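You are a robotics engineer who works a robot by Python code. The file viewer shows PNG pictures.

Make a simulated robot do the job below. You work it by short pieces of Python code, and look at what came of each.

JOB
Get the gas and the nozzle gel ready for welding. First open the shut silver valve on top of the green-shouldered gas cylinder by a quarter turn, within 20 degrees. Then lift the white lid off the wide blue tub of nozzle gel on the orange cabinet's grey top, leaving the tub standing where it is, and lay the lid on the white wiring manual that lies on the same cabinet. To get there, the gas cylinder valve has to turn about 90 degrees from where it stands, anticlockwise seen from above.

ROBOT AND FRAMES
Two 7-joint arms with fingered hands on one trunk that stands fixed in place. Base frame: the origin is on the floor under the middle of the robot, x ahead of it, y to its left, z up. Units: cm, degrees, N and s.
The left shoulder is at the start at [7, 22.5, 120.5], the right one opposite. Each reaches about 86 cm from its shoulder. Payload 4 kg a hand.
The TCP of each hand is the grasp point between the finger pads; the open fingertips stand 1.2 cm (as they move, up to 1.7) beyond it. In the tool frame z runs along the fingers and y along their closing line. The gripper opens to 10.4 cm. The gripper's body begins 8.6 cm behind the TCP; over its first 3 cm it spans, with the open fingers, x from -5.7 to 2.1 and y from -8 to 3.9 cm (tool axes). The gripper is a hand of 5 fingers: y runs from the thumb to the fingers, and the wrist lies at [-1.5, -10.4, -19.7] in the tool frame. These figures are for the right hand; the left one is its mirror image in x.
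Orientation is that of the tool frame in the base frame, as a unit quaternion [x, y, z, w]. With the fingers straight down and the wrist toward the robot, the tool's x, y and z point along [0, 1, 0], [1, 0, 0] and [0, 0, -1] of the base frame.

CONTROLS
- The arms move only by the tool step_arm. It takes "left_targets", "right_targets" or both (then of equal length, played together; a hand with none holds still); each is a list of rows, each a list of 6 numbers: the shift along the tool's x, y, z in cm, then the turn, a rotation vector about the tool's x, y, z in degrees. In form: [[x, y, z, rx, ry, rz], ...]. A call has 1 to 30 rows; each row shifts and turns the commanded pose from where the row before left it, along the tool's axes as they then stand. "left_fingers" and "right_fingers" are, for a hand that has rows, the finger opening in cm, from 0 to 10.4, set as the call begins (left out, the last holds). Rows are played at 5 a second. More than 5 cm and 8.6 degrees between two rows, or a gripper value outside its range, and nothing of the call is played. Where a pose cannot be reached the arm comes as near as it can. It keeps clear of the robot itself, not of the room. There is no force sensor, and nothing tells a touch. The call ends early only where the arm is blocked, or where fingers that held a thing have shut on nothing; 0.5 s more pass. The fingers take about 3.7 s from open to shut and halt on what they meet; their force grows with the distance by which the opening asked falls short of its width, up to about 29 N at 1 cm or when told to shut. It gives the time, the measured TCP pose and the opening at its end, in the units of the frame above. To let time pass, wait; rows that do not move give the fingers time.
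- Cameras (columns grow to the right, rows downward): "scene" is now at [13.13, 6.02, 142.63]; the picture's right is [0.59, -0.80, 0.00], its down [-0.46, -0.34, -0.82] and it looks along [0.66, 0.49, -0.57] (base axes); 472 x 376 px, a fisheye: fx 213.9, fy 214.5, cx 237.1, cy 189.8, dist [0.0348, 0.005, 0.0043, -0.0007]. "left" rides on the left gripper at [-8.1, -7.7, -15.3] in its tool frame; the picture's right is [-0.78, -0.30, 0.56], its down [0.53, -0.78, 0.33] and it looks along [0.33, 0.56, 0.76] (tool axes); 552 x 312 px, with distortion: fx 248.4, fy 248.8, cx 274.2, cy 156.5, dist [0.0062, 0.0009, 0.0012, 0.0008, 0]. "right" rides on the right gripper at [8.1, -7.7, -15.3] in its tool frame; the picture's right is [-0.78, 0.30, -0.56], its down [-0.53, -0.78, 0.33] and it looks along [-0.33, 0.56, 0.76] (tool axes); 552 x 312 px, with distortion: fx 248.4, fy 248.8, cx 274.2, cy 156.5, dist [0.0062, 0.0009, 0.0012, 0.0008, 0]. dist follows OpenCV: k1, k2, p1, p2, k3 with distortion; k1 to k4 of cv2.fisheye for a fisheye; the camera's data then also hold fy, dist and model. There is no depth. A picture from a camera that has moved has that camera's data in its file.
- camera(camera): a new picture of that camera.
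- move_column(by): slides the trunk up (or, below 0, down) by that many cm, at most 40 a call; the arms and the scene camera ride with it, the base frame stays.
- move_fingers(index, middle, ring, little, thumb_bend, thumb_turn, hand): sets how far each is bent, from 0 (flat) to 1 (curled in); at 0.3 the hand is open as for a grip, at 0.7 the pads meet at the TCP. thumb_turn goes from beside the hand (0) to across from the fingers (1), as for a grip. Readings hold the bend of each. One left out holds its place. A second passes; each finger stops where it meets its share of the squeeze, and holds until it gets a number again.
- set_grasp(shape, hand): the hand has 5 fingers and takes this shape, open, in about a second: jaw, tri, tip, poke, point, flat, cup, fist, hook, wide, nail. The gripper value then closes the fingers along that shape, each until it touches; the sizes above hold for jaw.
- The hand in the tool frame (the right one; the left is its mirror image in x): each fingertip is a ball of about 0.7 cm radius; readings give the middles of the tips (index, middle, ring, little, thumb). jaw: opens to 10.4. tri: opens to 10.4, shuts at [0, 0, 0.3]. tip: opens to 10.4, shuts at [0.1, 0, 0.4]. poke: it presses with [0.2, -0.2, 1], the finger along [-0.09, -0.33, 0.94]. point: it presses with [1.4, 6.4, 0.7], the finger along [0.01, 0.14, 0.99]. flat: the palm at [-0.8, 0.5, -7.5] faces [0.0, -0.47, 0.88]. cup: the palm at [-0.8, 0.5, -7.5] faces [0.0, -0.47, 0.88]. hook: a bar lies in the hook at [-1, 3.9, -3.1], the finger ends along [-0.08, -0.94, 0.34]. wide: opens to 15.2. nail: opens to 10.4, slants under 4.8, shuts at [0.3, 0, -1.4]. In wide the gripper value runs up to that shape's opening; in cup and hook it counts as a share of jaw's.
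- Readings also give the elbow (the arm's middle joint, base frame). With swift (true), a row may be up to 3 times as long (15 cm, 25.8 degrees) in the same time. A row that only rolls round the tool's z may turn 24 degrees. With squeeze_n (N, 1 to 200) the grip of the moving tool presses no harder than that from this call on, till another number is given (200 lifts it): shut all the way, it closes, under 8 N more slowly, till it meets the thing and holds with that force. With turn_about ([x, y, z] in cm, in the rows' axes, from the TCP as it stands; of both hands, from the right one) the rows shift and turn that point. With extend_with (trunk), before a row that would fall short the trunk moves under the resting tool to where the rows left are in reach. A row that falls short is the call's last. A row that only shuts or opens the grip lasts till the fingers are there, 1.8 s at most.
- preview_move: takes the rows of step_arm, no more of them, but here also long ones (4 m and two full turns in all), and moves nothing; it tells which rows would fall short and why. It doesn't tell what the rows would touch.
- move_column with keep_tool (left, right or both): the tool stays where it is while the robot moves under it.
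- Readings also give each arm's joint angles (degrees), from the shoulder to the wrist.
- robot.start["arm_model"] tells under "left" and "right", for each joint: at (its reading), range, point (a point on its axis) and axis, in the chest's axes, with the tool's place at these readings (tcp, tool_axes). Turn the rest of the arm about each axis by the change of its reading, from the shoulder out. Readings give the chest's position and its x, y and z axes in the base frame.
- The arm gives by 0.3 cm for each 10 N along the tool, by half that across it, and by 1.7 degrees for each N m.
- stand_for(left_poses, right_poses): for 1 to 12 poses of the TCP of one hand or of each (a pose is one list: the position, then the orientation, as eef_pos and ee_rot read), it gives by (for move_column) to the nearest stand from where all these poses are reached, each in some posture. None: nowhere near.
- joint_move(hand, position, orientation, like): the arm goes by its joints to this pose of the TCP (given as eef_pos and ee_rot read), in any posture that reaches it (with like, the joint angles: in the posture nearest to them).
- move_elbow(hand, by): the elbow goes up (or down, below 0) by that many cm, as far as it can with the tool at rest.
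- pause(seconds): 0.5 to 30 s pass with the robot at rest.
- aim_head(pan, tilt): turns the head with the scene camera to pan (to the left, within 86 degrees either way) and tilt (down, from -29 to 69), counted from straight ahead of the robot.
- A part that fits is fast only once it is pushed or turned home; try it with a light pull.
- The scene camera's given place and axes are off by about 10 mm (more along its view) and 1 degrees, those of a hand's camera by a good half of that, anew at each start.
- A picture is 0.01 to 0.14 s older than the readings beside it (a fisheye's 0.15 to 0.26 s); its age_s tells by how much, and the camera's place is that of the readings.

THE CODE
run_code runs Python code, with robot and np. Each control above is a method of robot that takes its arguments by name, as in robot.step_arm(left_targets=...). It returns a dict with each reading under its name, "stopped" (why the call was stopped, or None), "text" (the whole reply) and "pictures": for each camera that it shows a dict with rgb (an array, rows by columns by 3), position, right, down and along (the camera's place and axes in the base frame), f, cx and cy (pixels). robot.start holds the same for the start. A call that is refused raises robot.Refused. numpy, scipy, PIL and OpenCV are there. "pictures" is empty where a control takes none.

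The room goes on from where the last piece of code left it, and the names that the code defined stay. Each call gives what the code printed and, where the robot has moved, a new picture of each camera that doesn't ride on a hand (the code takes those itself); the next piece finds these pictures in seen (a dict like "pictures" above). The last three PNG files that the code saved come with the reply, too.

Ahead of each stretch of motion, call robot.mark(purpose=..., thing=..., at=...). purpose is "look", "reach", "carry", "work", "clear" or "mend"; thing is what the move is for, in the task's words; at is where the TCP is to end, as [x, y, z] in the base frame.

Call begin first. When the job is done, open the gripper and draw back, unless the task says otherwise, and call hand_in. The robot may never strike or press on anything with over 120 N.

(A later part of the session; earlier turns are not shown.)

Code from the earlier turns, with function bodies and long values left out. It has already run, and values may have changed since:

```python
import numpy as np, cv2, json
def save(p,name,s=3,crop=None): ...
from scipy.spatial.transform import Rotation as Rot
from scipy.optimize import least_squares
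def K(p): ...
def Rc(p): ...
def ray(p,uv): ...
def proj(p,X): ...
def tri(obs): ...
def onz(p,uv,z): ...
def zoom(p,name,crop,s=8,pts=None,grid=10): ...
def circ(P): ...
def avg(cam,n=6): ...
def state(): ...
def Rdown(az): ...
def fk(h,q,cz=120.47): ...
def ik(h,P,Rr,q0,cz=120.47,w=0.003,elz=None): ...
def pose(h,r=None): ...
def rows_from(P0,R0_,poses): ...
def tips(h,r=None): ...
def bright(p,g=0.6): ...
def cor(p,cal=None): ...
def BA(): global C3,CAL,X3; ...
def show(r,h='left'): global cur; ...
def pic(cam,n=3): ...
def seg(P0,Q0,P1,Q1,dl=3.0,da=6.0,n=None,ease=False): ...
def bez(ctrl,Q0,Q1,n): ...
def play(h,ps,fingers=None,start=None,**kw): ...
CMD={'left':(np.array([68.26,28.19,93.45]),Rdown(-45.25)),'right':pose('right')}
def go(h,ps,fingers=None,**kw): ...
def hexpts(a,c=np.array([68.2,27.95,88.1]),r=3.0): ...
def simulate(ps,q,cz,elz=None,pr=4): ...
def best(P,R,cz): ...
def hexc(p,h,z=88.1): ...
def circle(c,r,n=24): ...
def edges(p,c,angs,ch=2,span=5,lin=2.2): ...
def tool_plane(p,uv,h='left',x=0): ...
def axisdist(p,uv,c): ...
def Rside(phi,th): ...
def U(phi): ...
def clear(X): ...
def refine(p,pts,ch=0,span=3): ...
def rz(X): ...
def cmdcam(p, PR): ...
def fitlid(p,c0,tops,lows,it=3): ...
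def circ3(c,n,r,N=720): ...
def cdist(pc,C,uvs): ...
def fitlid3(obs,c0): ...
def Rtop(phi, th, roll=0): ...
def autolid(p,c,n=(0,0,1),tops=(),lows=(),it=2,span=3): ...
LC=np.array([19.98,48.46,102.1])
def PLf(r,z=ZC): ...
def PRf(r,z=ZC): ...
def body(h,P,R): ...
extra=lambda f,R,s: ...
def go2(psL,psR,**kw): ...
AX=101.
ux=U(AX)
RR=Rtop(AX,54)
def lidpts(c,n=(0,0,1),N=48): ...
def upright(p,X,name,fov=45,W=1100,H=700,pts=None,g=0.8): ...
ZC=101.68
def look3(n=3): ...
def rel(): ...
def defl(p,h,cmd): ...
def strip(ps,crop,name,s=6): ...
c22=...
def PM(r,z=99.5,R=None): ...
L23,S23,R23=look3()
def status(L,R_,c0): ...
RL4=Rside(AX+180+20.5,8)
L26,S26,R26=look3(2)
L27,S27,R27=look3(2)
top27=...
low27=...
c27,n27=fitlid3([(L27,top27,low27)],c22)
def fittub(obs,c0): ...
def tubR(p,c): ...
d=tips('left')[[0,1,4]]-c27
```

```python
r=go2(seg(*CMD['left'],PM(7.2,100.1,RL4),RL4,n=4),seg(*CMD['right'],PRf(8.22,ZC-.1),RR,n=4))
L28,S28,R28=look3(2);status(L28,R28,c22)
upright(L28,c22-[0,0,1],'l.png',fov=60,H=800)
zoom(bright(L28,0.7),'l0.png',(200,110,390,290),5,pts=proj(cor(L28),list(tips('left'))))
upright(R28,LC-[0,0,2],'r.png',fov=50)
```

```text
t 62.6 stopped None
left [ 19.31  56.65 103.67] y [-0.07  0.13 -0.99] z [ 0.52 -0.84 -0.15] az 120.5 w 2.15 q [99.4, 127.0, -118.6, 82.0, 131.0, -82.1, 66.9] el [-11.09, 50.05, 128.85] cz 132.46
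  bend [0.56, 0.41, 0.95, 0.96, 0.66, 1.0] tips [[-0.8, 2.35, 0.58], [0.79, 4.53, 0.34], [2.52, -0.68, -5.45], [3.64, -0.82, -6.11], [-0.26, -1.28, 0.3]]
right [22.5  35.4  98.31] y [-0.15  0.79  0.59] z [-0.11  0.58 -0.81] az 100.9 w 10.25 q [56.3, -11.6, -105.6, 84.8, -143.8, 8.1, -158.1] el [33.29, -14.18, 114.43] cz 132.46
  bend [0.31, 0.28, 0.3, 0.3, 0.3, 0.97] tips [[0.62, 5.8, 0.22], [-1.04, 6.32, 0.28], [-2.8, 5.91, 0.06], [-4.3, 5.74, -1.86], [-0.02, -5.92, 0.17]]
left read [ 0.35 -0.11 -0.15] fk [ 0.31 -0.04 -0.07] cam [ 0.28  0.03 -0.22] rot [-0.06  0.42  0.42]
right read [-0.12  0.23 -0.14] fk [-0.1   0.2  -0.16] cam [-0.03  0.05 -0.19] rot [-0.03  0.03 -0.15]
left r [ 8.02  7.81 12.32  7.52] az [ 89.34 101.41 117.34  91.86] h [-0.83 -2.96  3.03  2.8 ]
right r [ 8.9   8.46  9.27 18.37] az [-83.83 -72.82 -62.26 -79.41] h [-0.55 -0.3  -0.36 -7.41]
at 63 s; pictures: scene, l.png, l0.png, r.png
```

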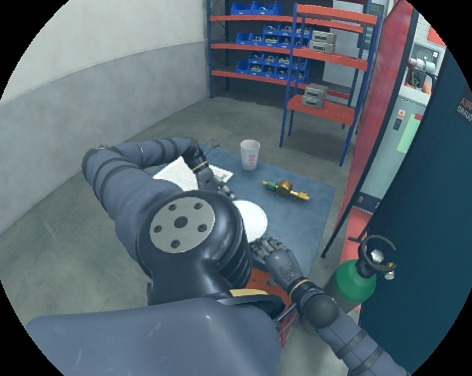

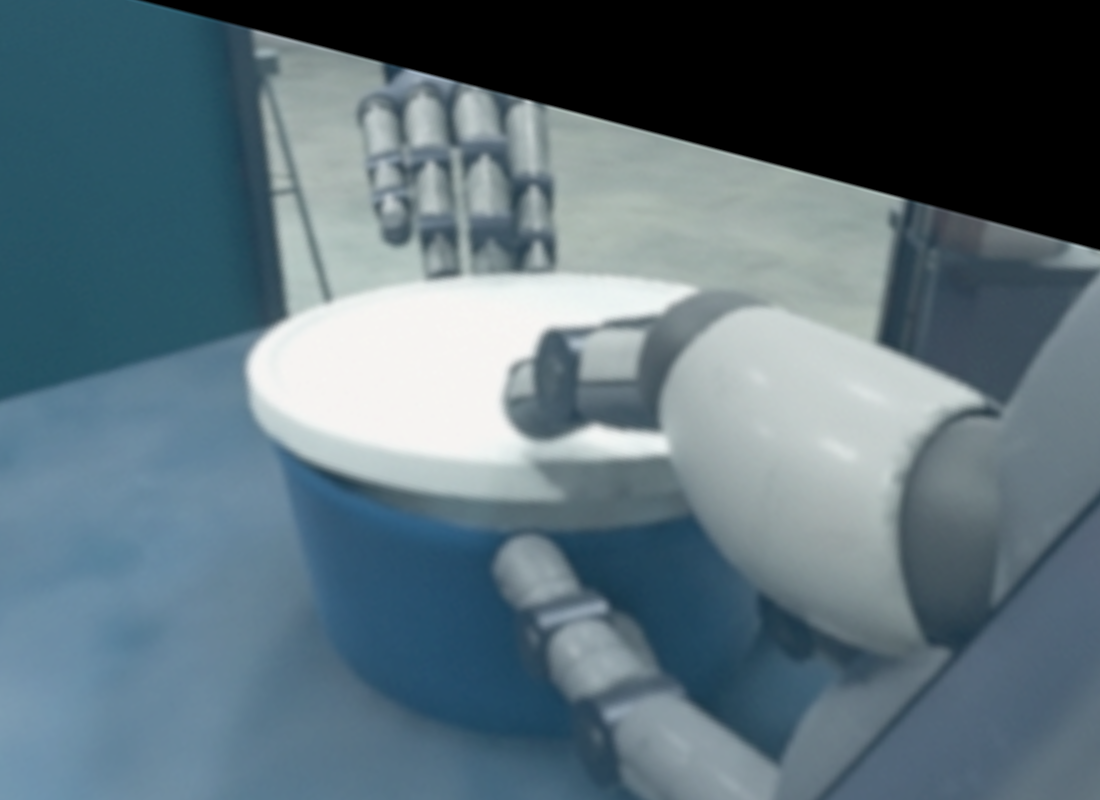

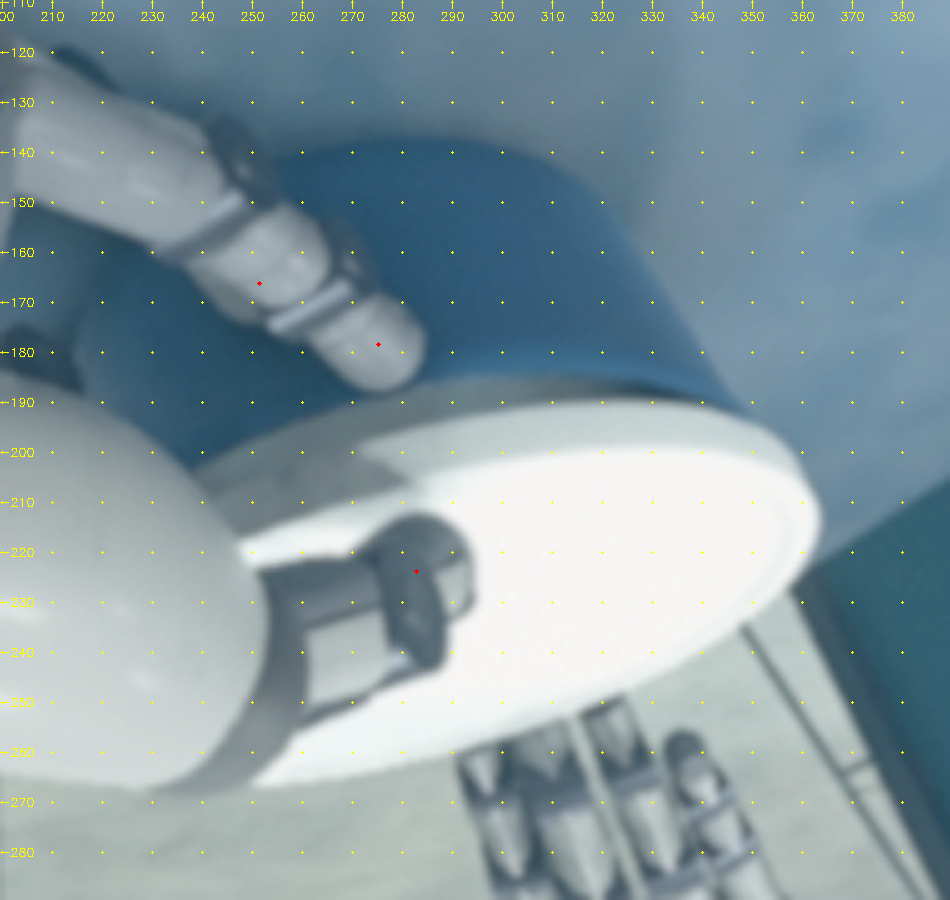

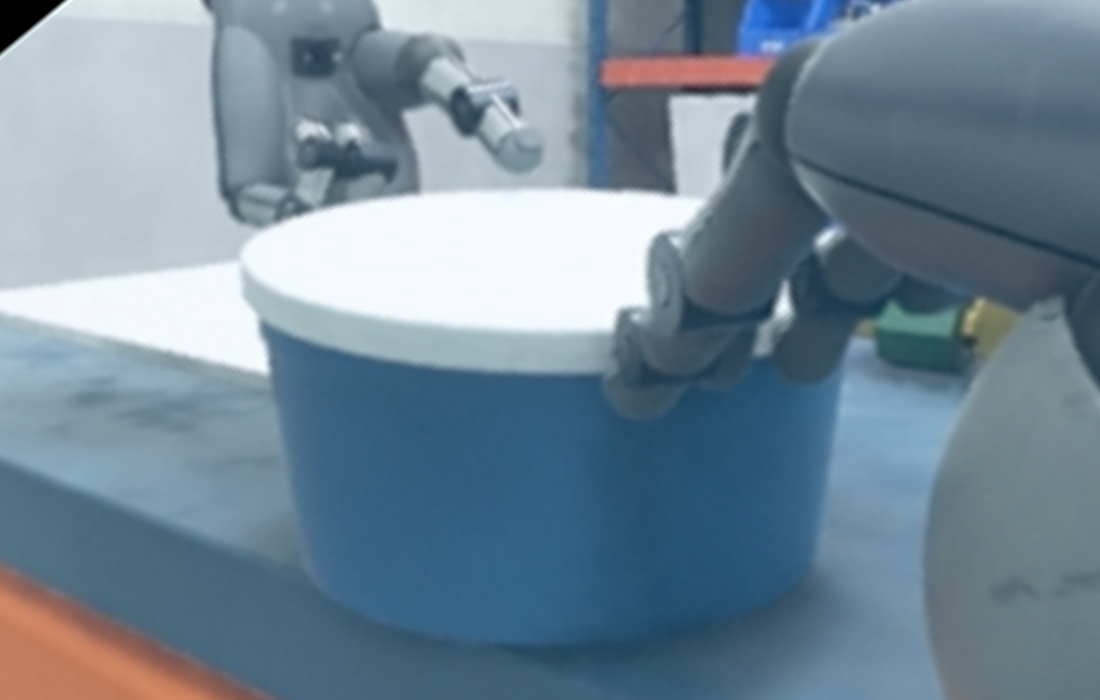

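```python
top28=refine(L28,[(250,217),(260,213),(270,209.5),(280,207)],span=2)+refine(L28,[(292,203.5),(305,200.5),(320,198.5),(335,198.5)],span=2)+refine(L28,[(363.3,216),(357,229),(346,240),(334,247)])+refine(L28,[(286,262.5),(272,265),(256,266)])
low28=refine(L28,[(275,198),(290,193.5),(305,190.5),(320,189.3),(335,190),(349,193.5),(358,200)],span=2)
c28,n28=fitlid3([(L28,top28,low28)],c22)
rim=refine(L28,[(243,201.5),(255,195),(267,190)],span=2)+refine(L28,[(288,186),(300,184.5),(312,184.5)],span=2)
for z in (101.6,101.8,102.0):print(z,circ(onz(cor(L28),rim,z)),np.linalg.norm(onz(cor(L28),rim,z)[:,:2]-[20.2,48.75],axis=1))
bot=refine(L28,[(262,139.5),(275,137),(290,136.7),(303,139),(313,144)]);sil=refine(L28,[(324,157),(329,165),(334,173),(338,180)])
fittub([(L28,bot,sil),tubR(R28,c22)],c22)
for h in ('left','right'):
    d=tips(h)[[0,1,4]]-c28;print(h,'tips vs lid r,h',np.linalg.norm(np.cross(d,n28),axis=1),d@n28)
upright(L28,c22+ux*5+[3,0,0.5],'l.png',fov=36,H=700,g=0.7)
zoom(bright(S28),'s.png',(205,165,295,260),10)
```

```text
centre [ 20.46  48.16 102.58] tilt 4.7 toward -91.0 rms 0.35
101.6 (array([20.02, 49.85]), np.float64(6.17), np.float64(0.04)) [7.28 7.25 7.24 7.28 7.19 7.05]
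101.8 (array([20.  , 50.25]), np.float64(6.06), np.float64(0.03)) [7.54 7.53 7.53 7.57 7.47 7.3 ]
102.0 (array([19.98, 50.65]), np.float64(5.95), np.float64(0.03)) [7.8  7.81 7.82 7.85 7.74 7.56]
tub [20.27 48.68 94.84] tilt 0.6 toward 79.0 rms 0.85
left tips vs lid r,h [8.59 8.29 8.41] [-2.03 -4.11  1.63]
right tips vs lid r,h [ 8.21  7.7  18.19] [-0.36 -0.17 -6.43]
at 63 s; pictures: l.png, s.png
```

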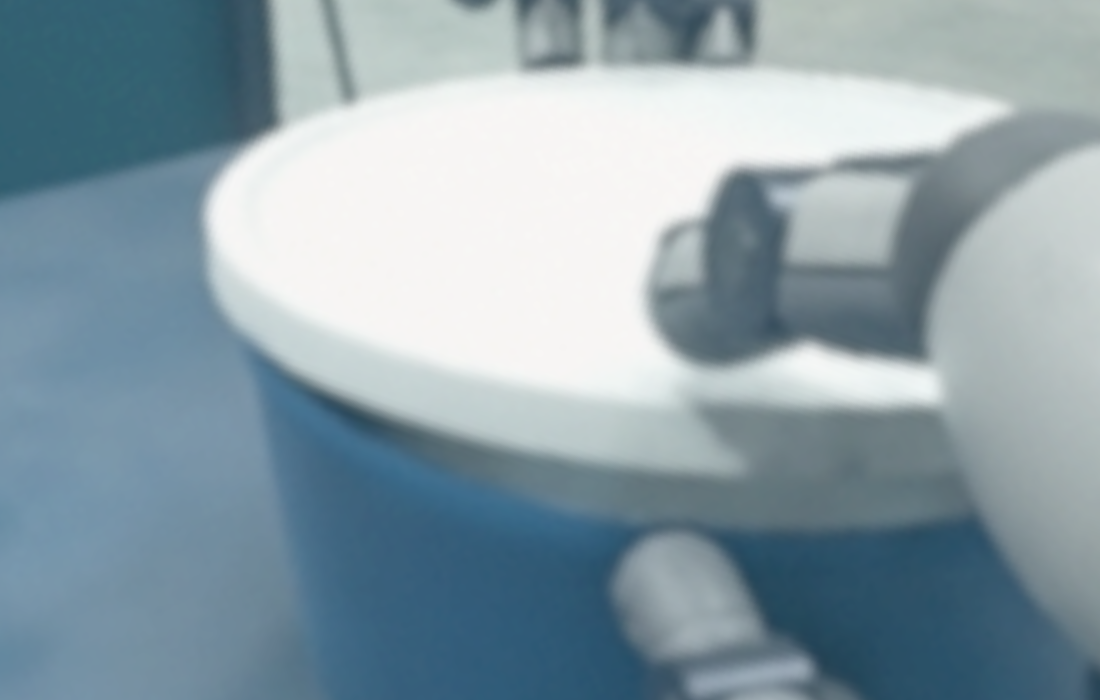

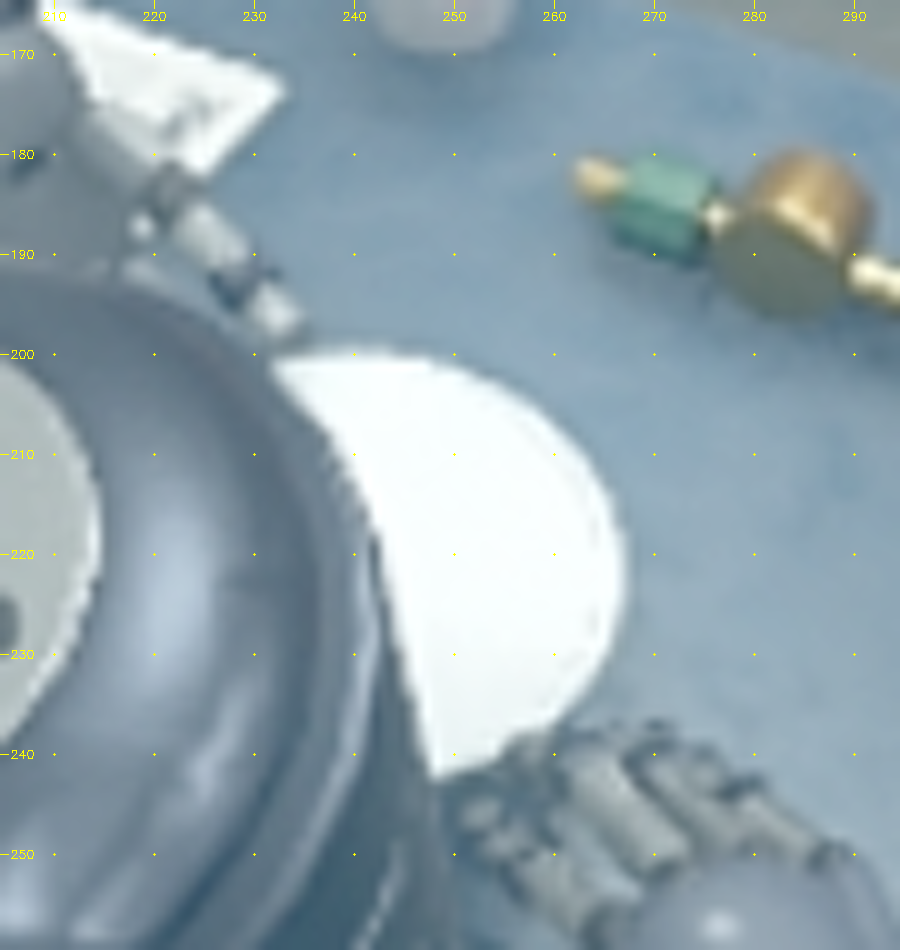

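```python
L28,S28,R28=look3(5)
zoom(bright(R28,0.8),'r.png',(200,50,350,190),7)
zoom(bright(R23,0.8),'r0.png',(200,50,350,190),7)
q=dict(L28);q['rgb']=np.clip((L28['f32']-30)*1.7,0,255).astype(np.uint8);zoom(q,'l.png',(232,160,368,225),9)
```

```text
at 63 s; pictures: r.png, r0.png, l.png
```

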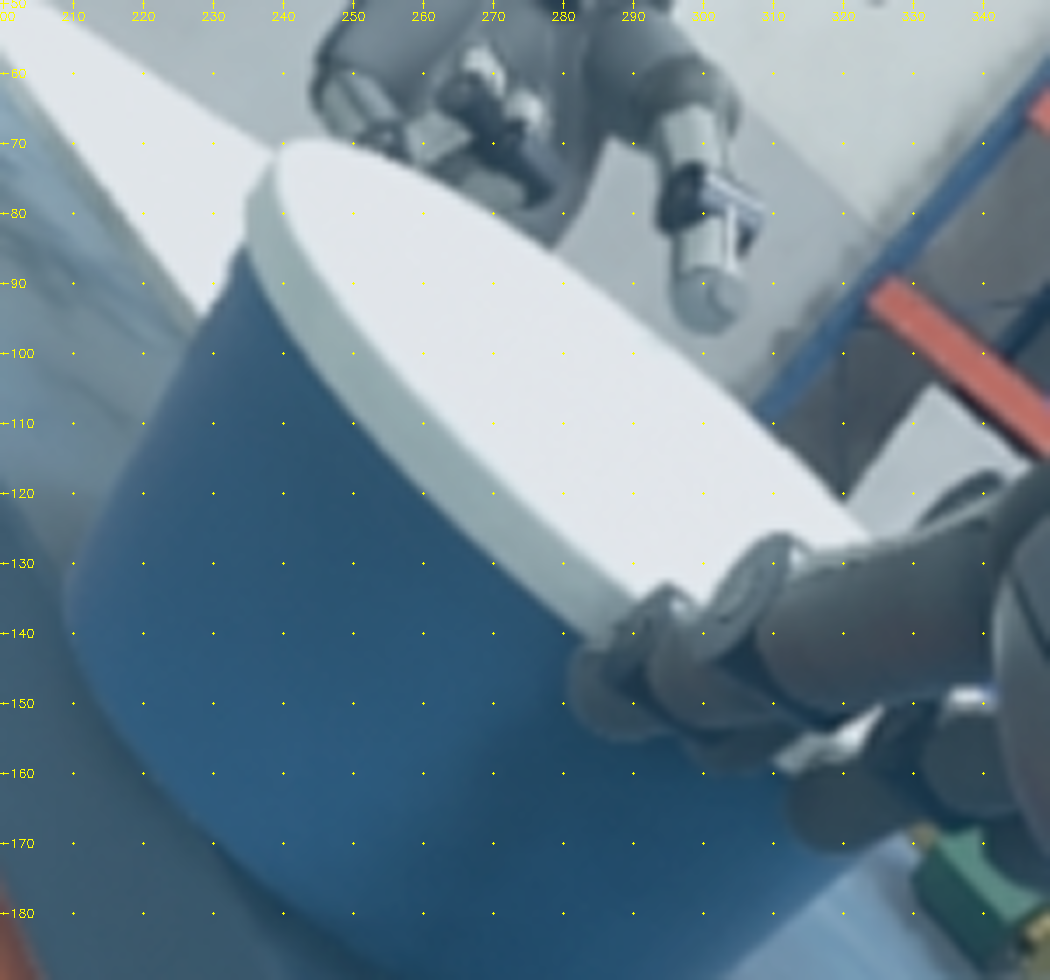

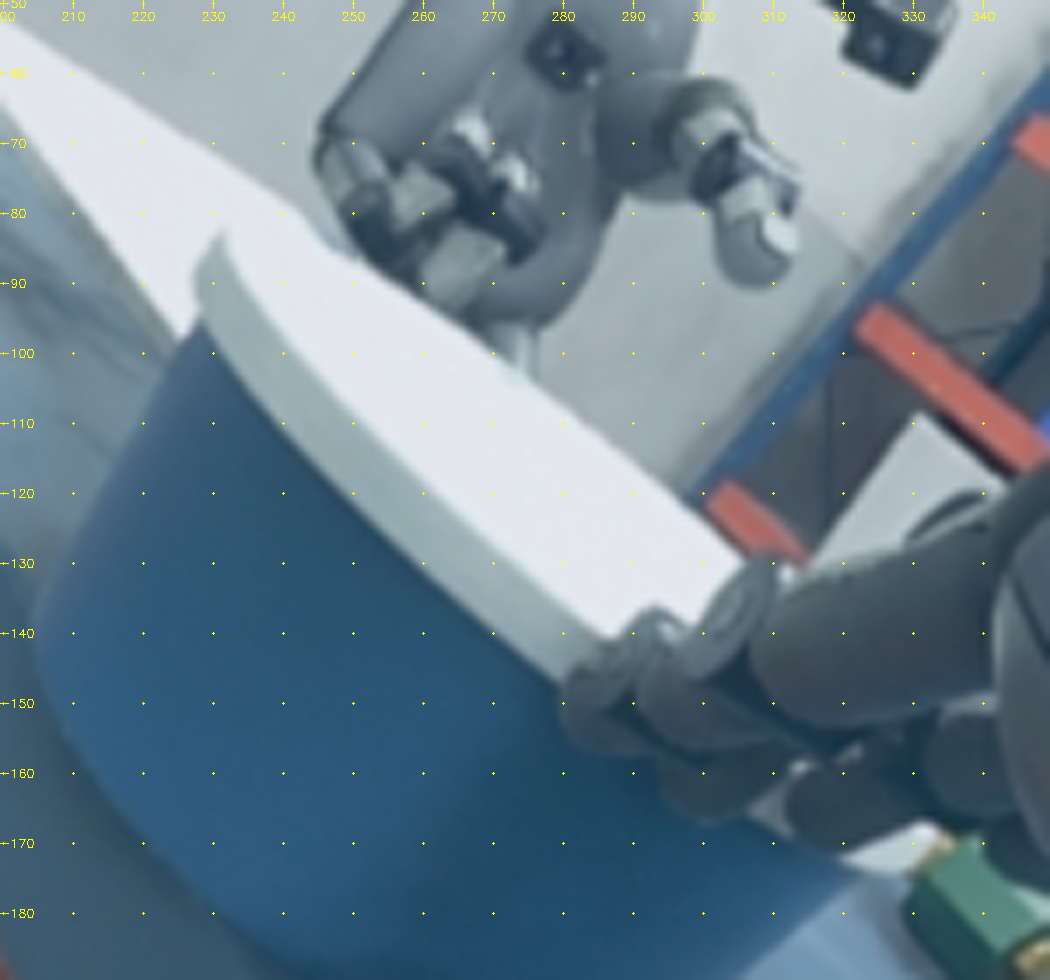

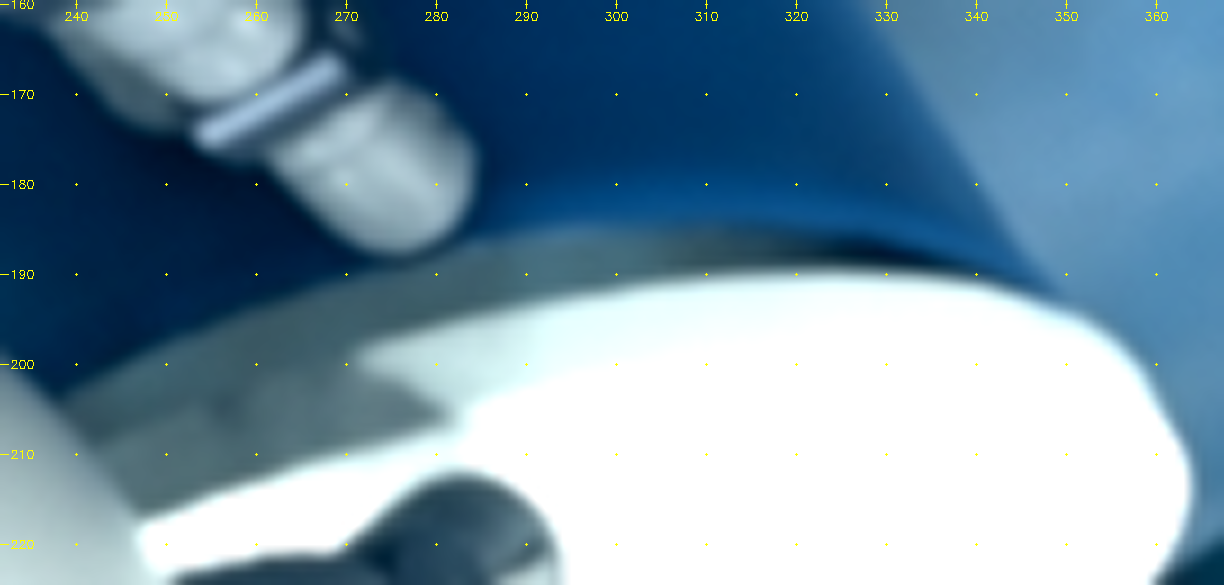

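```python
topR=refine(R28,[(243,69.3),(252,71),(265,77),(278,85.5)])+refine(R28,[(290,95.5),(302,105.5),(314,116),(322,124)])+refine(R28,[(241,81),(248,92),(258,104),(270,117),(282,129)],span=2)
lowR=refine(R28,[(235,85),(241,96),(250,108),(260,120),(270,130),(280,138.5)])
topS=refine(S28,[(237,199.6),(245,199.6),(252,201.5),(259,205.5),(264,211.5),(266.5,219),(266,227),(263,233.5)],span=2)
c28,n28=fitlid3([(L28,top28,low28),(R28,topR,lowR),(S28,topS,None)],c22)
for h in ('left','right'):
    d=tips(h)[[0,1,4]]-c28;print(h,'tips vs lid r,h',np.linalg.norm(np.cross(d,n28),axis=1),d@n28)
TB=np.array([20.25,48.7,0])
for h in ('left','right'):
    d=tips(h)[[0,1,4]]-TB;print(h,'tips vs tub r,z',np.linalg.norm(d[:,:2],axis=1),d[:,2])
print([axisdist(R28,uv,TB) for uv in [(234.5,85),(232,89.5),(230,93),(227,97)]],[axisdist(L28,uv,TB) for uv in [(340,180),(344,186),(349,191)]])
```

```text
centre [ 20.19  48.75 102.82] tilt 5.6 toward -92.0 rms 0.52
left tips vs lid r,h [7.94 7.56 7.8 ] [-2.35 -4.42  1.32]
right tips vs lid r,h [ 8.85  8.37 18.93] [-0.43 -0.25 -6.35]
left tips vs tub r,z [8.18 8.01 7.69] [101.26  99.14 104.89]
right tips vs tub r,z [ 8.71  8.24 18.18] [101.54 101.8   94.69]
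[(np.float64(7.41), np.float64(101.14)), (np.float64(7.35), np.float64(100.56)), (np.float64(7.31), np.float64(100.1)), (np.float64(7.32), np.float64(99.52))] [(np.float64(7.11), np.float64(99.17)), (np.float64(7.19), np.float64(100.01)), (np.float64(7.4), np.float64(100.77))]
at 63 s; pictures: none, as the robot has not moved
```

```python
show(robot.move_fingers(hand='left',index=0.66,thumb_bend=0.63),'both')
L29,S29,R29=look3(2);status(L29,R29,np.r_[TB[:2],102.1])
upright(L29,c22-[0,0,0],'l.png',fov=60,H=800)
zoom(bright(L29,0.7),'l0.png',(200,110,390,290),5,pts=proj(cor(L29),list(tips('left'))))
upright(R29,LC-[0,0,1],'r.png',fov=50)
```

```text
t 63.8 stopped None
left [ 19.31  56.62 103.68] y [-0.08  0.13 -0.99] z [ 0.52 -0.84 -0.15] az 121.4 w 1.66 q [99.5, 127.0, -118.7, 81.9, 131.1, -82.2, 66.8] el [-11.04, 50.07, 128.67] cz 132.46
  bend [0.63, 0.39, 0.95, 0.96, 0.63, 1.0] tips [[-0.61, 1.39, 0.62], [0.73, 4.7, 0.47], [2.52, -0.68, -5.45], [3.64, -0.82, -6.11], [-0.19, -1.66, 0.31]]
right [22.48 35.42 98.36] y [-0.15  0.79  0.59] z [-0.11  0.58 -0.81] az 100.7 w 10.23 q [56.3, -11.7, -105.6, 84.8, -143.8, 8.0, -158.1] el [33.34, -13.81, 114.42] cz 132.46
  bend [0.3, 0.29, 0.3, 0.3, 0.3, 0.97] tips [[0.62, 5.88, 0.26], [-1.13, 5.99, 0.44], [-2.8, 5.91, 0.06], [-4.3, 5.74, -1.86], [-0.02, -5.92, 0.17]]
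left read [ 0.32 -0.12 -0.14] fk [ 0.3  -0.06 -0.08] cam [ 0.39 -0.08 -0.21] rot [0.12 0.49 0.25]
right read [-0.1   0.22 -0.09] fk [-0.01  0.11 -0.07] cam [-0.04  0.08 -0.16] rot [ 0.01  0.03 -0.26]
left r [ 7.9   7.91 12.55  7.57] az [ 91.49 102.24 117.88  93.71] h [ 0.11 -3.14  3.06  3.18]
right r [ 8.6   8.4   9.01 18.15] az [-85.29 -73.48 -63.04 -80.09] h [-0.49 -0.57 -0.31 -7.36]
at 64 s; pictures: scene, l.png, l0.png, r.png
```

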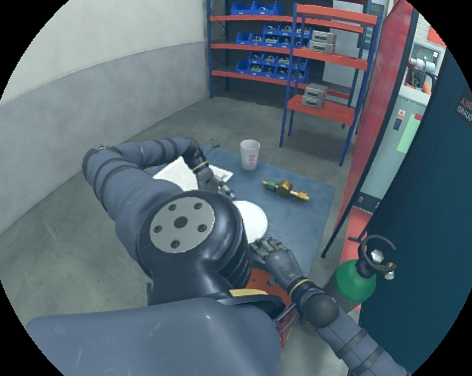

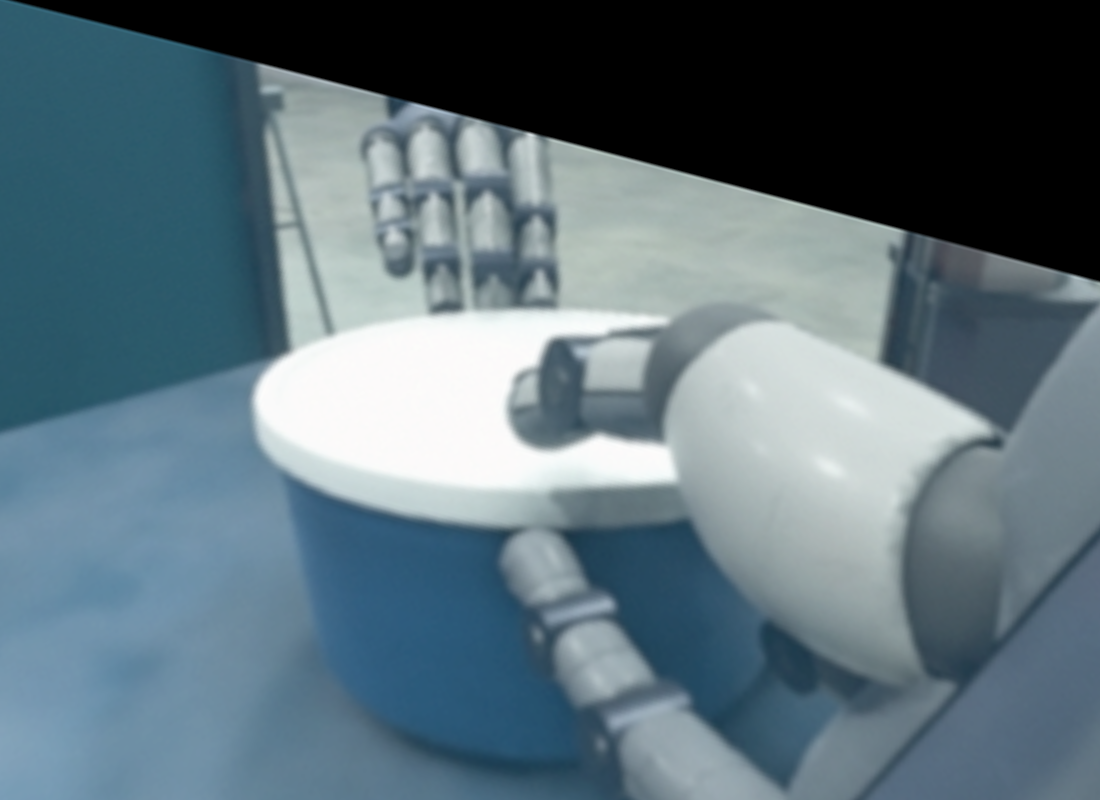

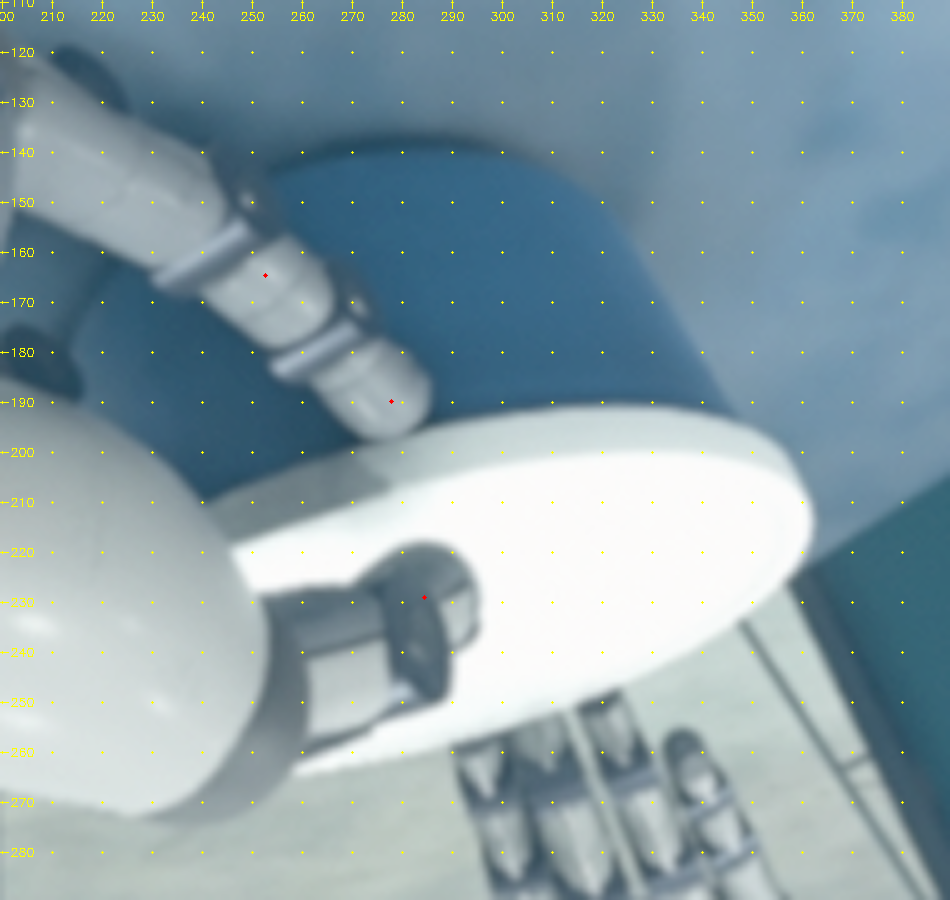

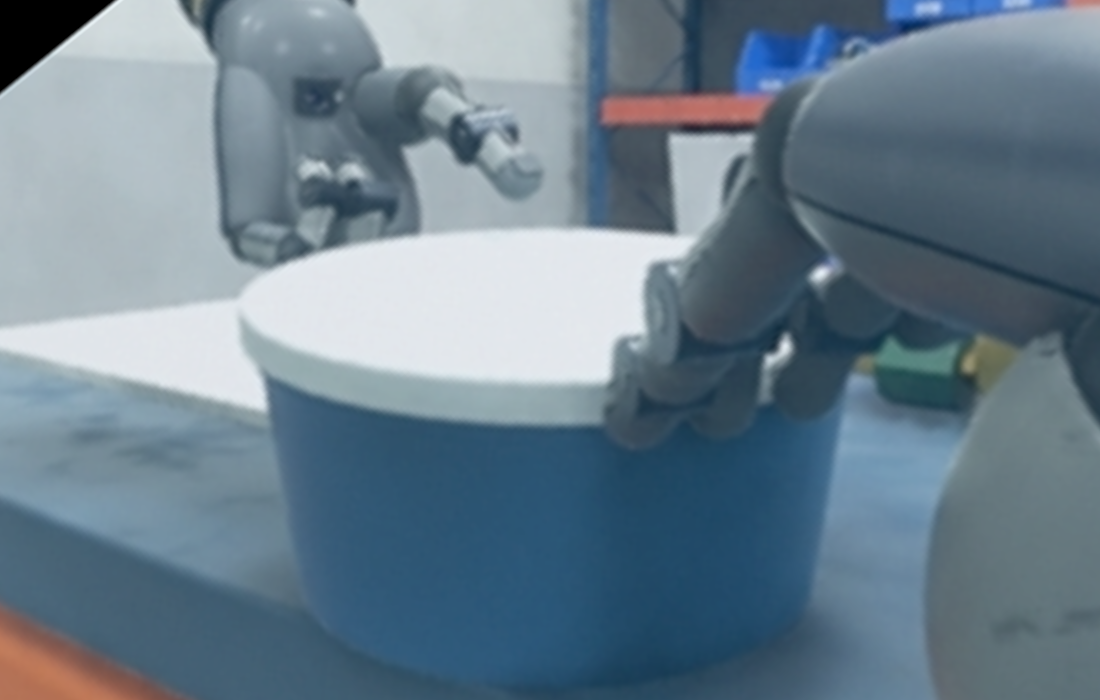

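```python
fittub([(L29,refine(L29,[(258,143),(272,140.3),(287,139.3),(300,140.7),(312,145.5)]),refine(L29,[(324,157),(330,166),(336,176),(341,184)])),tubR(R29,c22)],c22)
r=go('left',seg(*CMD['left'],PM(8.0,100.1,RL4),RL4,n=6))
L30,S30,R30=look3(2);status(L30,R30,np.r_[TB[:2],102.1])
upright(L30,c22-[0,0,0],'l.png',fov=60,H=800)
zoom(bright(L30,0.7),'l0.png',(200,110,390,290),5,pts=proj(cor(L30),list(tips('left'))))
upright(R30,LC-[0,0,1],'r.png',fov=50)
```

```text
tub [20.18 48.81 94.93] tilt 1.1 toward -67.0 rms 0.83
t 65.6 stopped None
left [ 19.34  57.14 103.68] y [-0.07  0.12 -0.99] z [ 0.52 -0.84 -0.14] az 121.1 w 1.15 q [99.8, 126.2, -118.9, 80.1, 131.6, -83.2, 66.0] el [-10.51, 50.24, 128.29] cz 132.46
  bend [0.69, 0.39, 0.95, 0.96, 0.63, 1.0] tips [[-0.61, 0.89, 0.42], [1.11, 4.77, 0.42], [2.52, -0.68, -5.45], [3.64, -0.82, -6.11], [-0.19, -1.66, 0.31]]
left read [ 0.03  0.01 -0.14] fk [0.03 0.02 0.01] cam [-0.1   0.09 -0.08] rot [-0.07  0.01  0.1 ]
right read [0.13 0.07 0.07] fk [0.08 0.09 0.03] cam [ 0.04  0.04 -0.01] rot [-0.03  0.03 -0.15]
left r [ 8.51  8.31 13.02  8.09] az [ 91.59 103.78 116.64  93.32] h [ 0.64 -3.2   3.01  3.18]
right r [ 8.39  8.22  8.73 17.92] az [-86.55 -74.47 -63.61 -80.55] h [-0.33 -0.26 -0.15 -7.2 ]
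at 66 s; pictures: scene, l.png, l0.png, r.png
```

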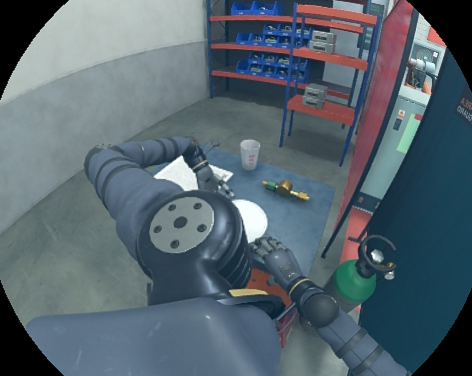

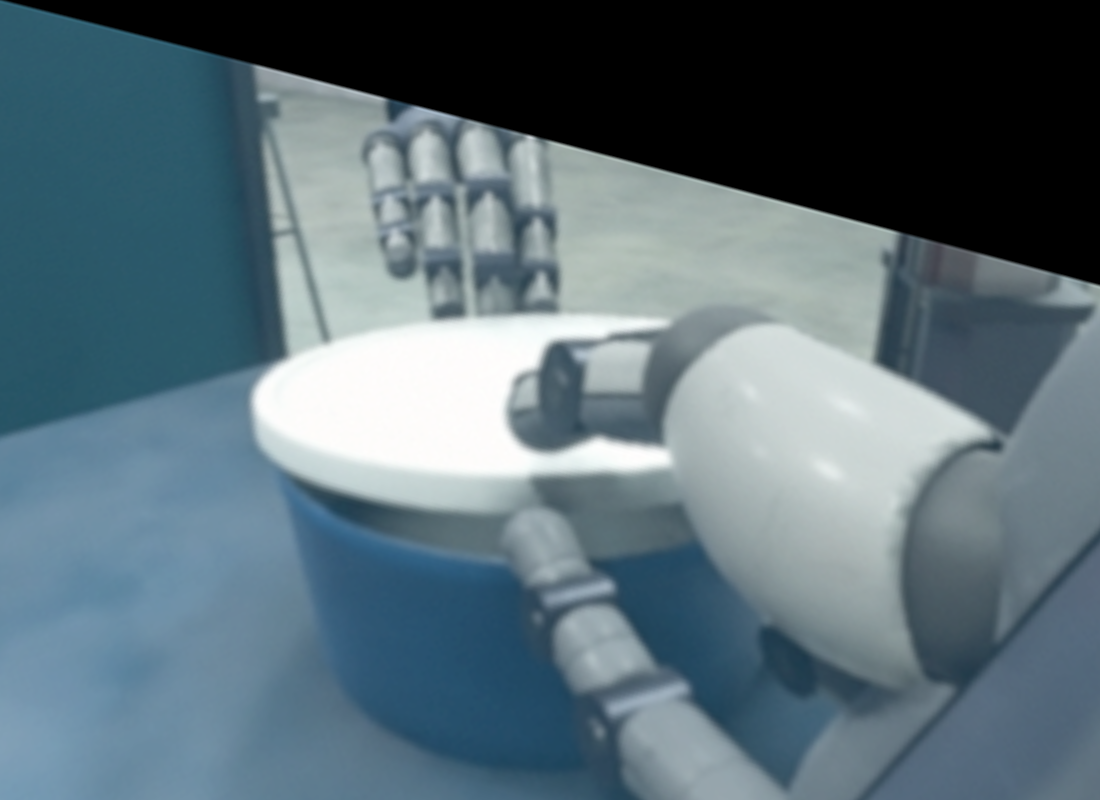

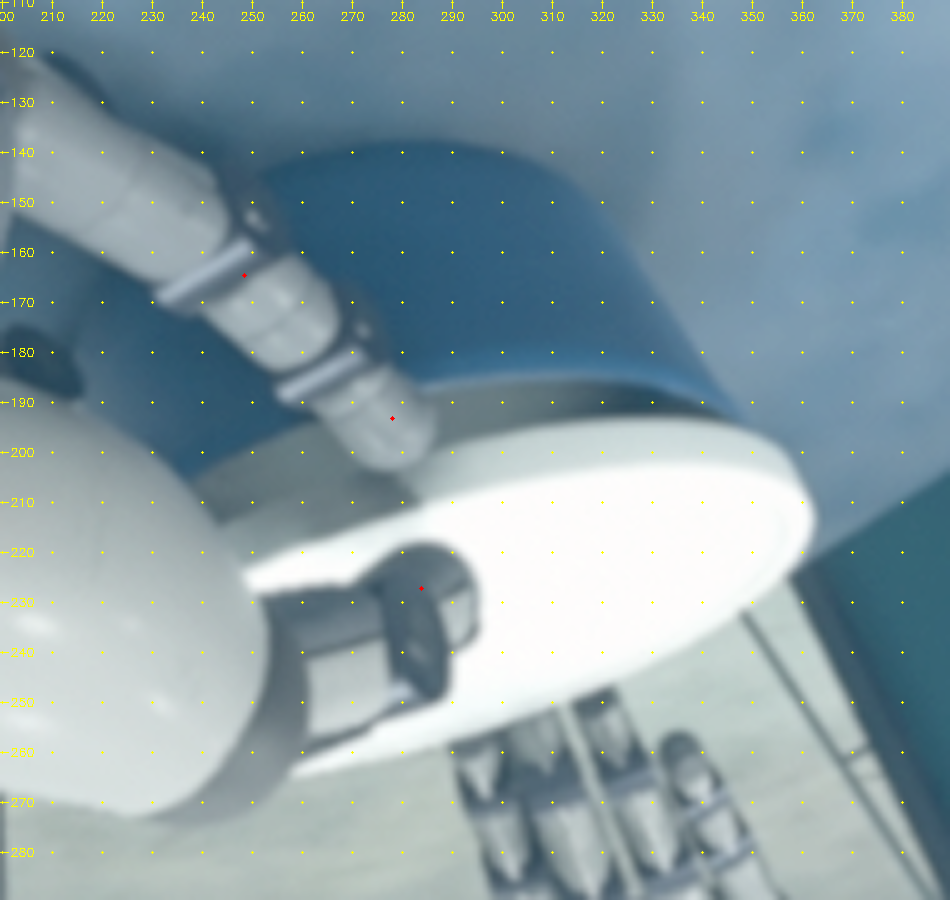

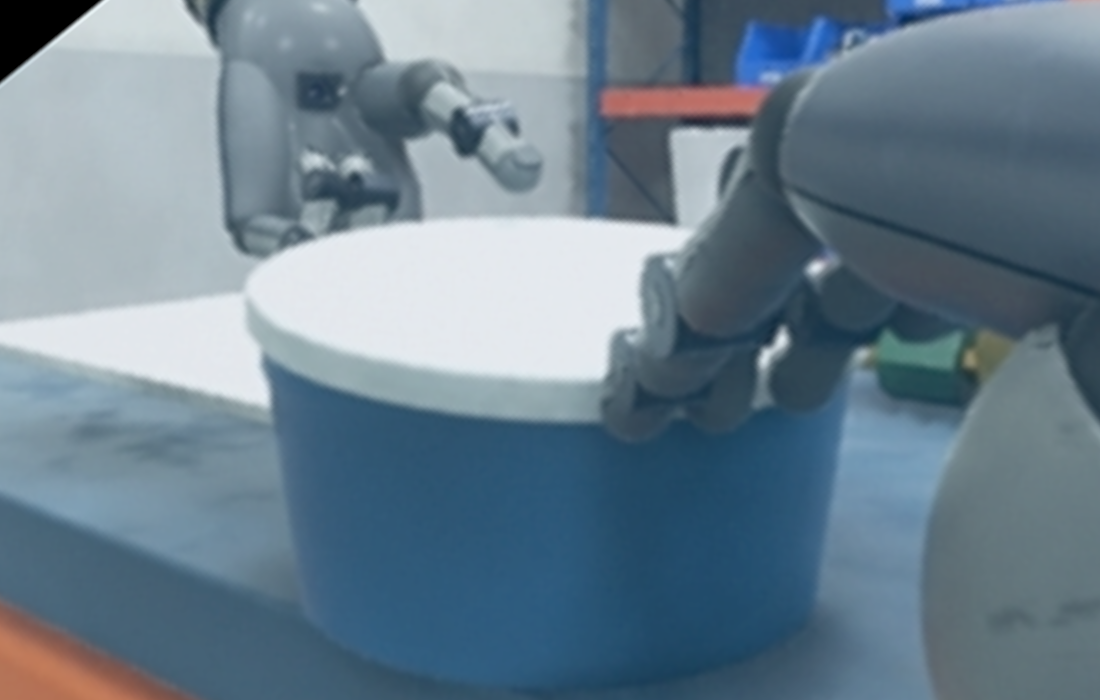

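```python
def fit3(L,S,R_,c,n,gl,gs,gr,it=2,span=3):
    n=np.array(n,float)
    for k in range(it):
        obs=[]
        for p,(tg,lg) in ((L,gl),(S,gs),(R_,gr)):
            if p is None:continue
            def ed(cc,r,groups):
                C=circ3(cc,n,r,360);out=[]
                for g in groups:
                    uv=proj(cor(p),C[np.array(g)%360]);ok=(uv[:,1]<p['rgb'].shape[0]-5)&(uv[:,1]>4)&(uv[:,0]>4)&(uv[:,0]<p['rgb'].shape[1]-5)
                    if ok.sum()>1:out+=refine(p,uv[ok],span=span)
                return out
            obs.append((p,ed(c,7.74,tg),ed(c-.95*n,7.62,lg)))
        c,n=fitlid3(obs,c)
    return c,n,obs
GL=([range(-50,0,10),range(-135,-100,10),range(35,80,10)],[range(25,75,10)]);GS=([range(-20,95,15)],[]);GR=([range(70,170,15),range(-160,-100,10)],[range(-165,-100,10)])
c30,n30,obs=fit3(L30,S30,R30,np.array([20.3,49.0,103.1]),[0,-.13,1],GL,GS,GR)
def vslid(c,n):
    for h in ('left','right'):
        d=tips(h)[[0,1,4]]-c;print(h,'tips vs lid r',np.linalg.norm(np.cross(d,n),axis=1),'h',d@n,'az',np.degrees(np.arctan2(d[:,1],d[:,0])))
vslid(c30,n30)
TB,_=fittub([(L30,refine(L30,[(258,142),(272,138.5),(287,137.5),(300,139.5),(312,144.5)]),refine(L30,[(324,158),(330,167),(336,176),(340,183)])),tubR(R30,c22)],c22)
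zoom(bright(L30,0.7),'l0.png',(200,110,390,290),5,pts=proj(cor(L30),lidpts(c30,n30)))
```

```text
centre [ 20.24  48.85 102.91] tilt 7.6 toward -85.0 rms 0.6
centre [ 20.24  48.85 102.9 ] tilt 7.6 toward -85.0 rms 0.83
left tips vs lid r [8.27 7.57 8.19] h [-1.26 -5.04  1.31] az [ 91.53 103.94  93.28]
right tips vs lid r [ 8.61  8.43 18.97] h [ 0.01  0.04 -5.54] az [-86.52 -74.66 -80.58]
tub [20.31 48.74 94.77] tilt 0.7 toward 159.0 rms 0.92
at 66 s; pictures: l0.png
```

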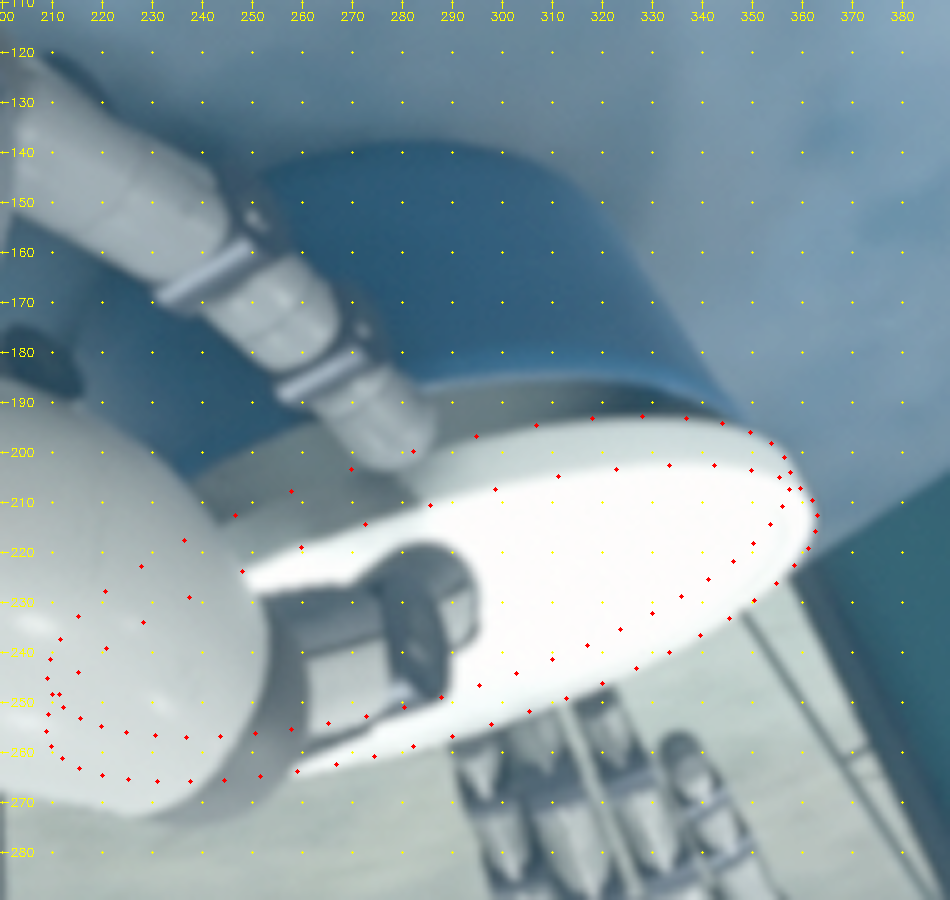

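```python
def about(PR,piv,rv,shift=(0,0,0),n=5):
    P,R=PR;out=[]
    for t in np.linspace(0,1,n+1)[1:]:
        D=Rot.from_rotvec(np.array(rv)*t,degrees=True);out.append((piv+D.apply(P-piv)+np.array(shift)*min(1,2*t),D*R))
    return out
piv=np.r_[TB[:2],101.75]-U(95)*7.3
ps=about(CMD['left'],piv,U(5)*8,shift=-U(95)*0.2,n=6)
print(ps[-1][0]-CMD['left'][0])
r=go('left',ps)
L31,S31,R31=look3(2);status(L31,R31,np.r_[TB[:2],102.1])
D=Rot.from_rotvec(U(5)*8,degrees=True)
c31,n31,obs=fit3(L31,S31,R31,piv+D.apply(c30-piv),D.apply(n30),GL,GS,GR);vslid(c31,n31)
upright(L31,c22+[0,0,1],'l.png',fov=60,H=800)
upright(R31,LC,'r.png',fov=50)
```

```text
[ 0.06 -0.64  2.17]
t 67.5 stopped None
left [ 19.47  56.48 105.84] y [-0.09  0.25 -0.96] z [ 0.52 -0.82 -0.26] az 108.6 w 1.13 q [95.5, 130.6, -110.7, 90.1, 124.9, -79.1, 71.4] el [-12.83, 49.06, 129.81] cz 132.62
  bend [0.69, 0.39, 0.95, 0.96, 0.63, 1.0] tips [[-0.61, 0.89, 0.42], [1.13, 4.8, 0.43], [2.52, -0.68, -5.45], [3.64, -0.82, -6.11], [-0.19, -1.66, 0.31]]
left read [-0.01  0.08 -0.15] fk [ 0.08 -0.   -0.21] cam [ 0.04 -0.07 -0.02] rot [ 0.03 -0.03  0.16]
right read [0.1  0.06 0.08] fk [ 0.09  0.08 -0.17] cam [ 0.01  0.03 -0.02] rot [-0.03  0.03 -0.15]
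left r [ 7.94  8.26 12.14  7.17] az [ 91.33 103.98 118.26  93.04] h [ 2.81 -1.07  5.66  5.27]
right r [ 8.46  8.26  8.77 17.98] az [-87.01 -74.83 -64.2  -80.79] h [-0.32 -0.42 -0.14 -7.19]
centre [ 20.22  48.48 103.93] tilt 16.1 toward -82.0 rms 0.78
centre [ 20.21  48.48 103.93] tilt 16.1 toward -81.0 rms 0.75
left tips vs lid r [8.16 7.37 8.1 ] h [-1.31 -5.13  1.26] az [ 90.59 102.89  92.16]
right tips vs lid r [ 8.47  8.34 19.54] h [ 0.2   0.05 -3.75] az [-86.22 -73.64 -80.33]
at 67 s; pictures: scene, l.png, r.png
```

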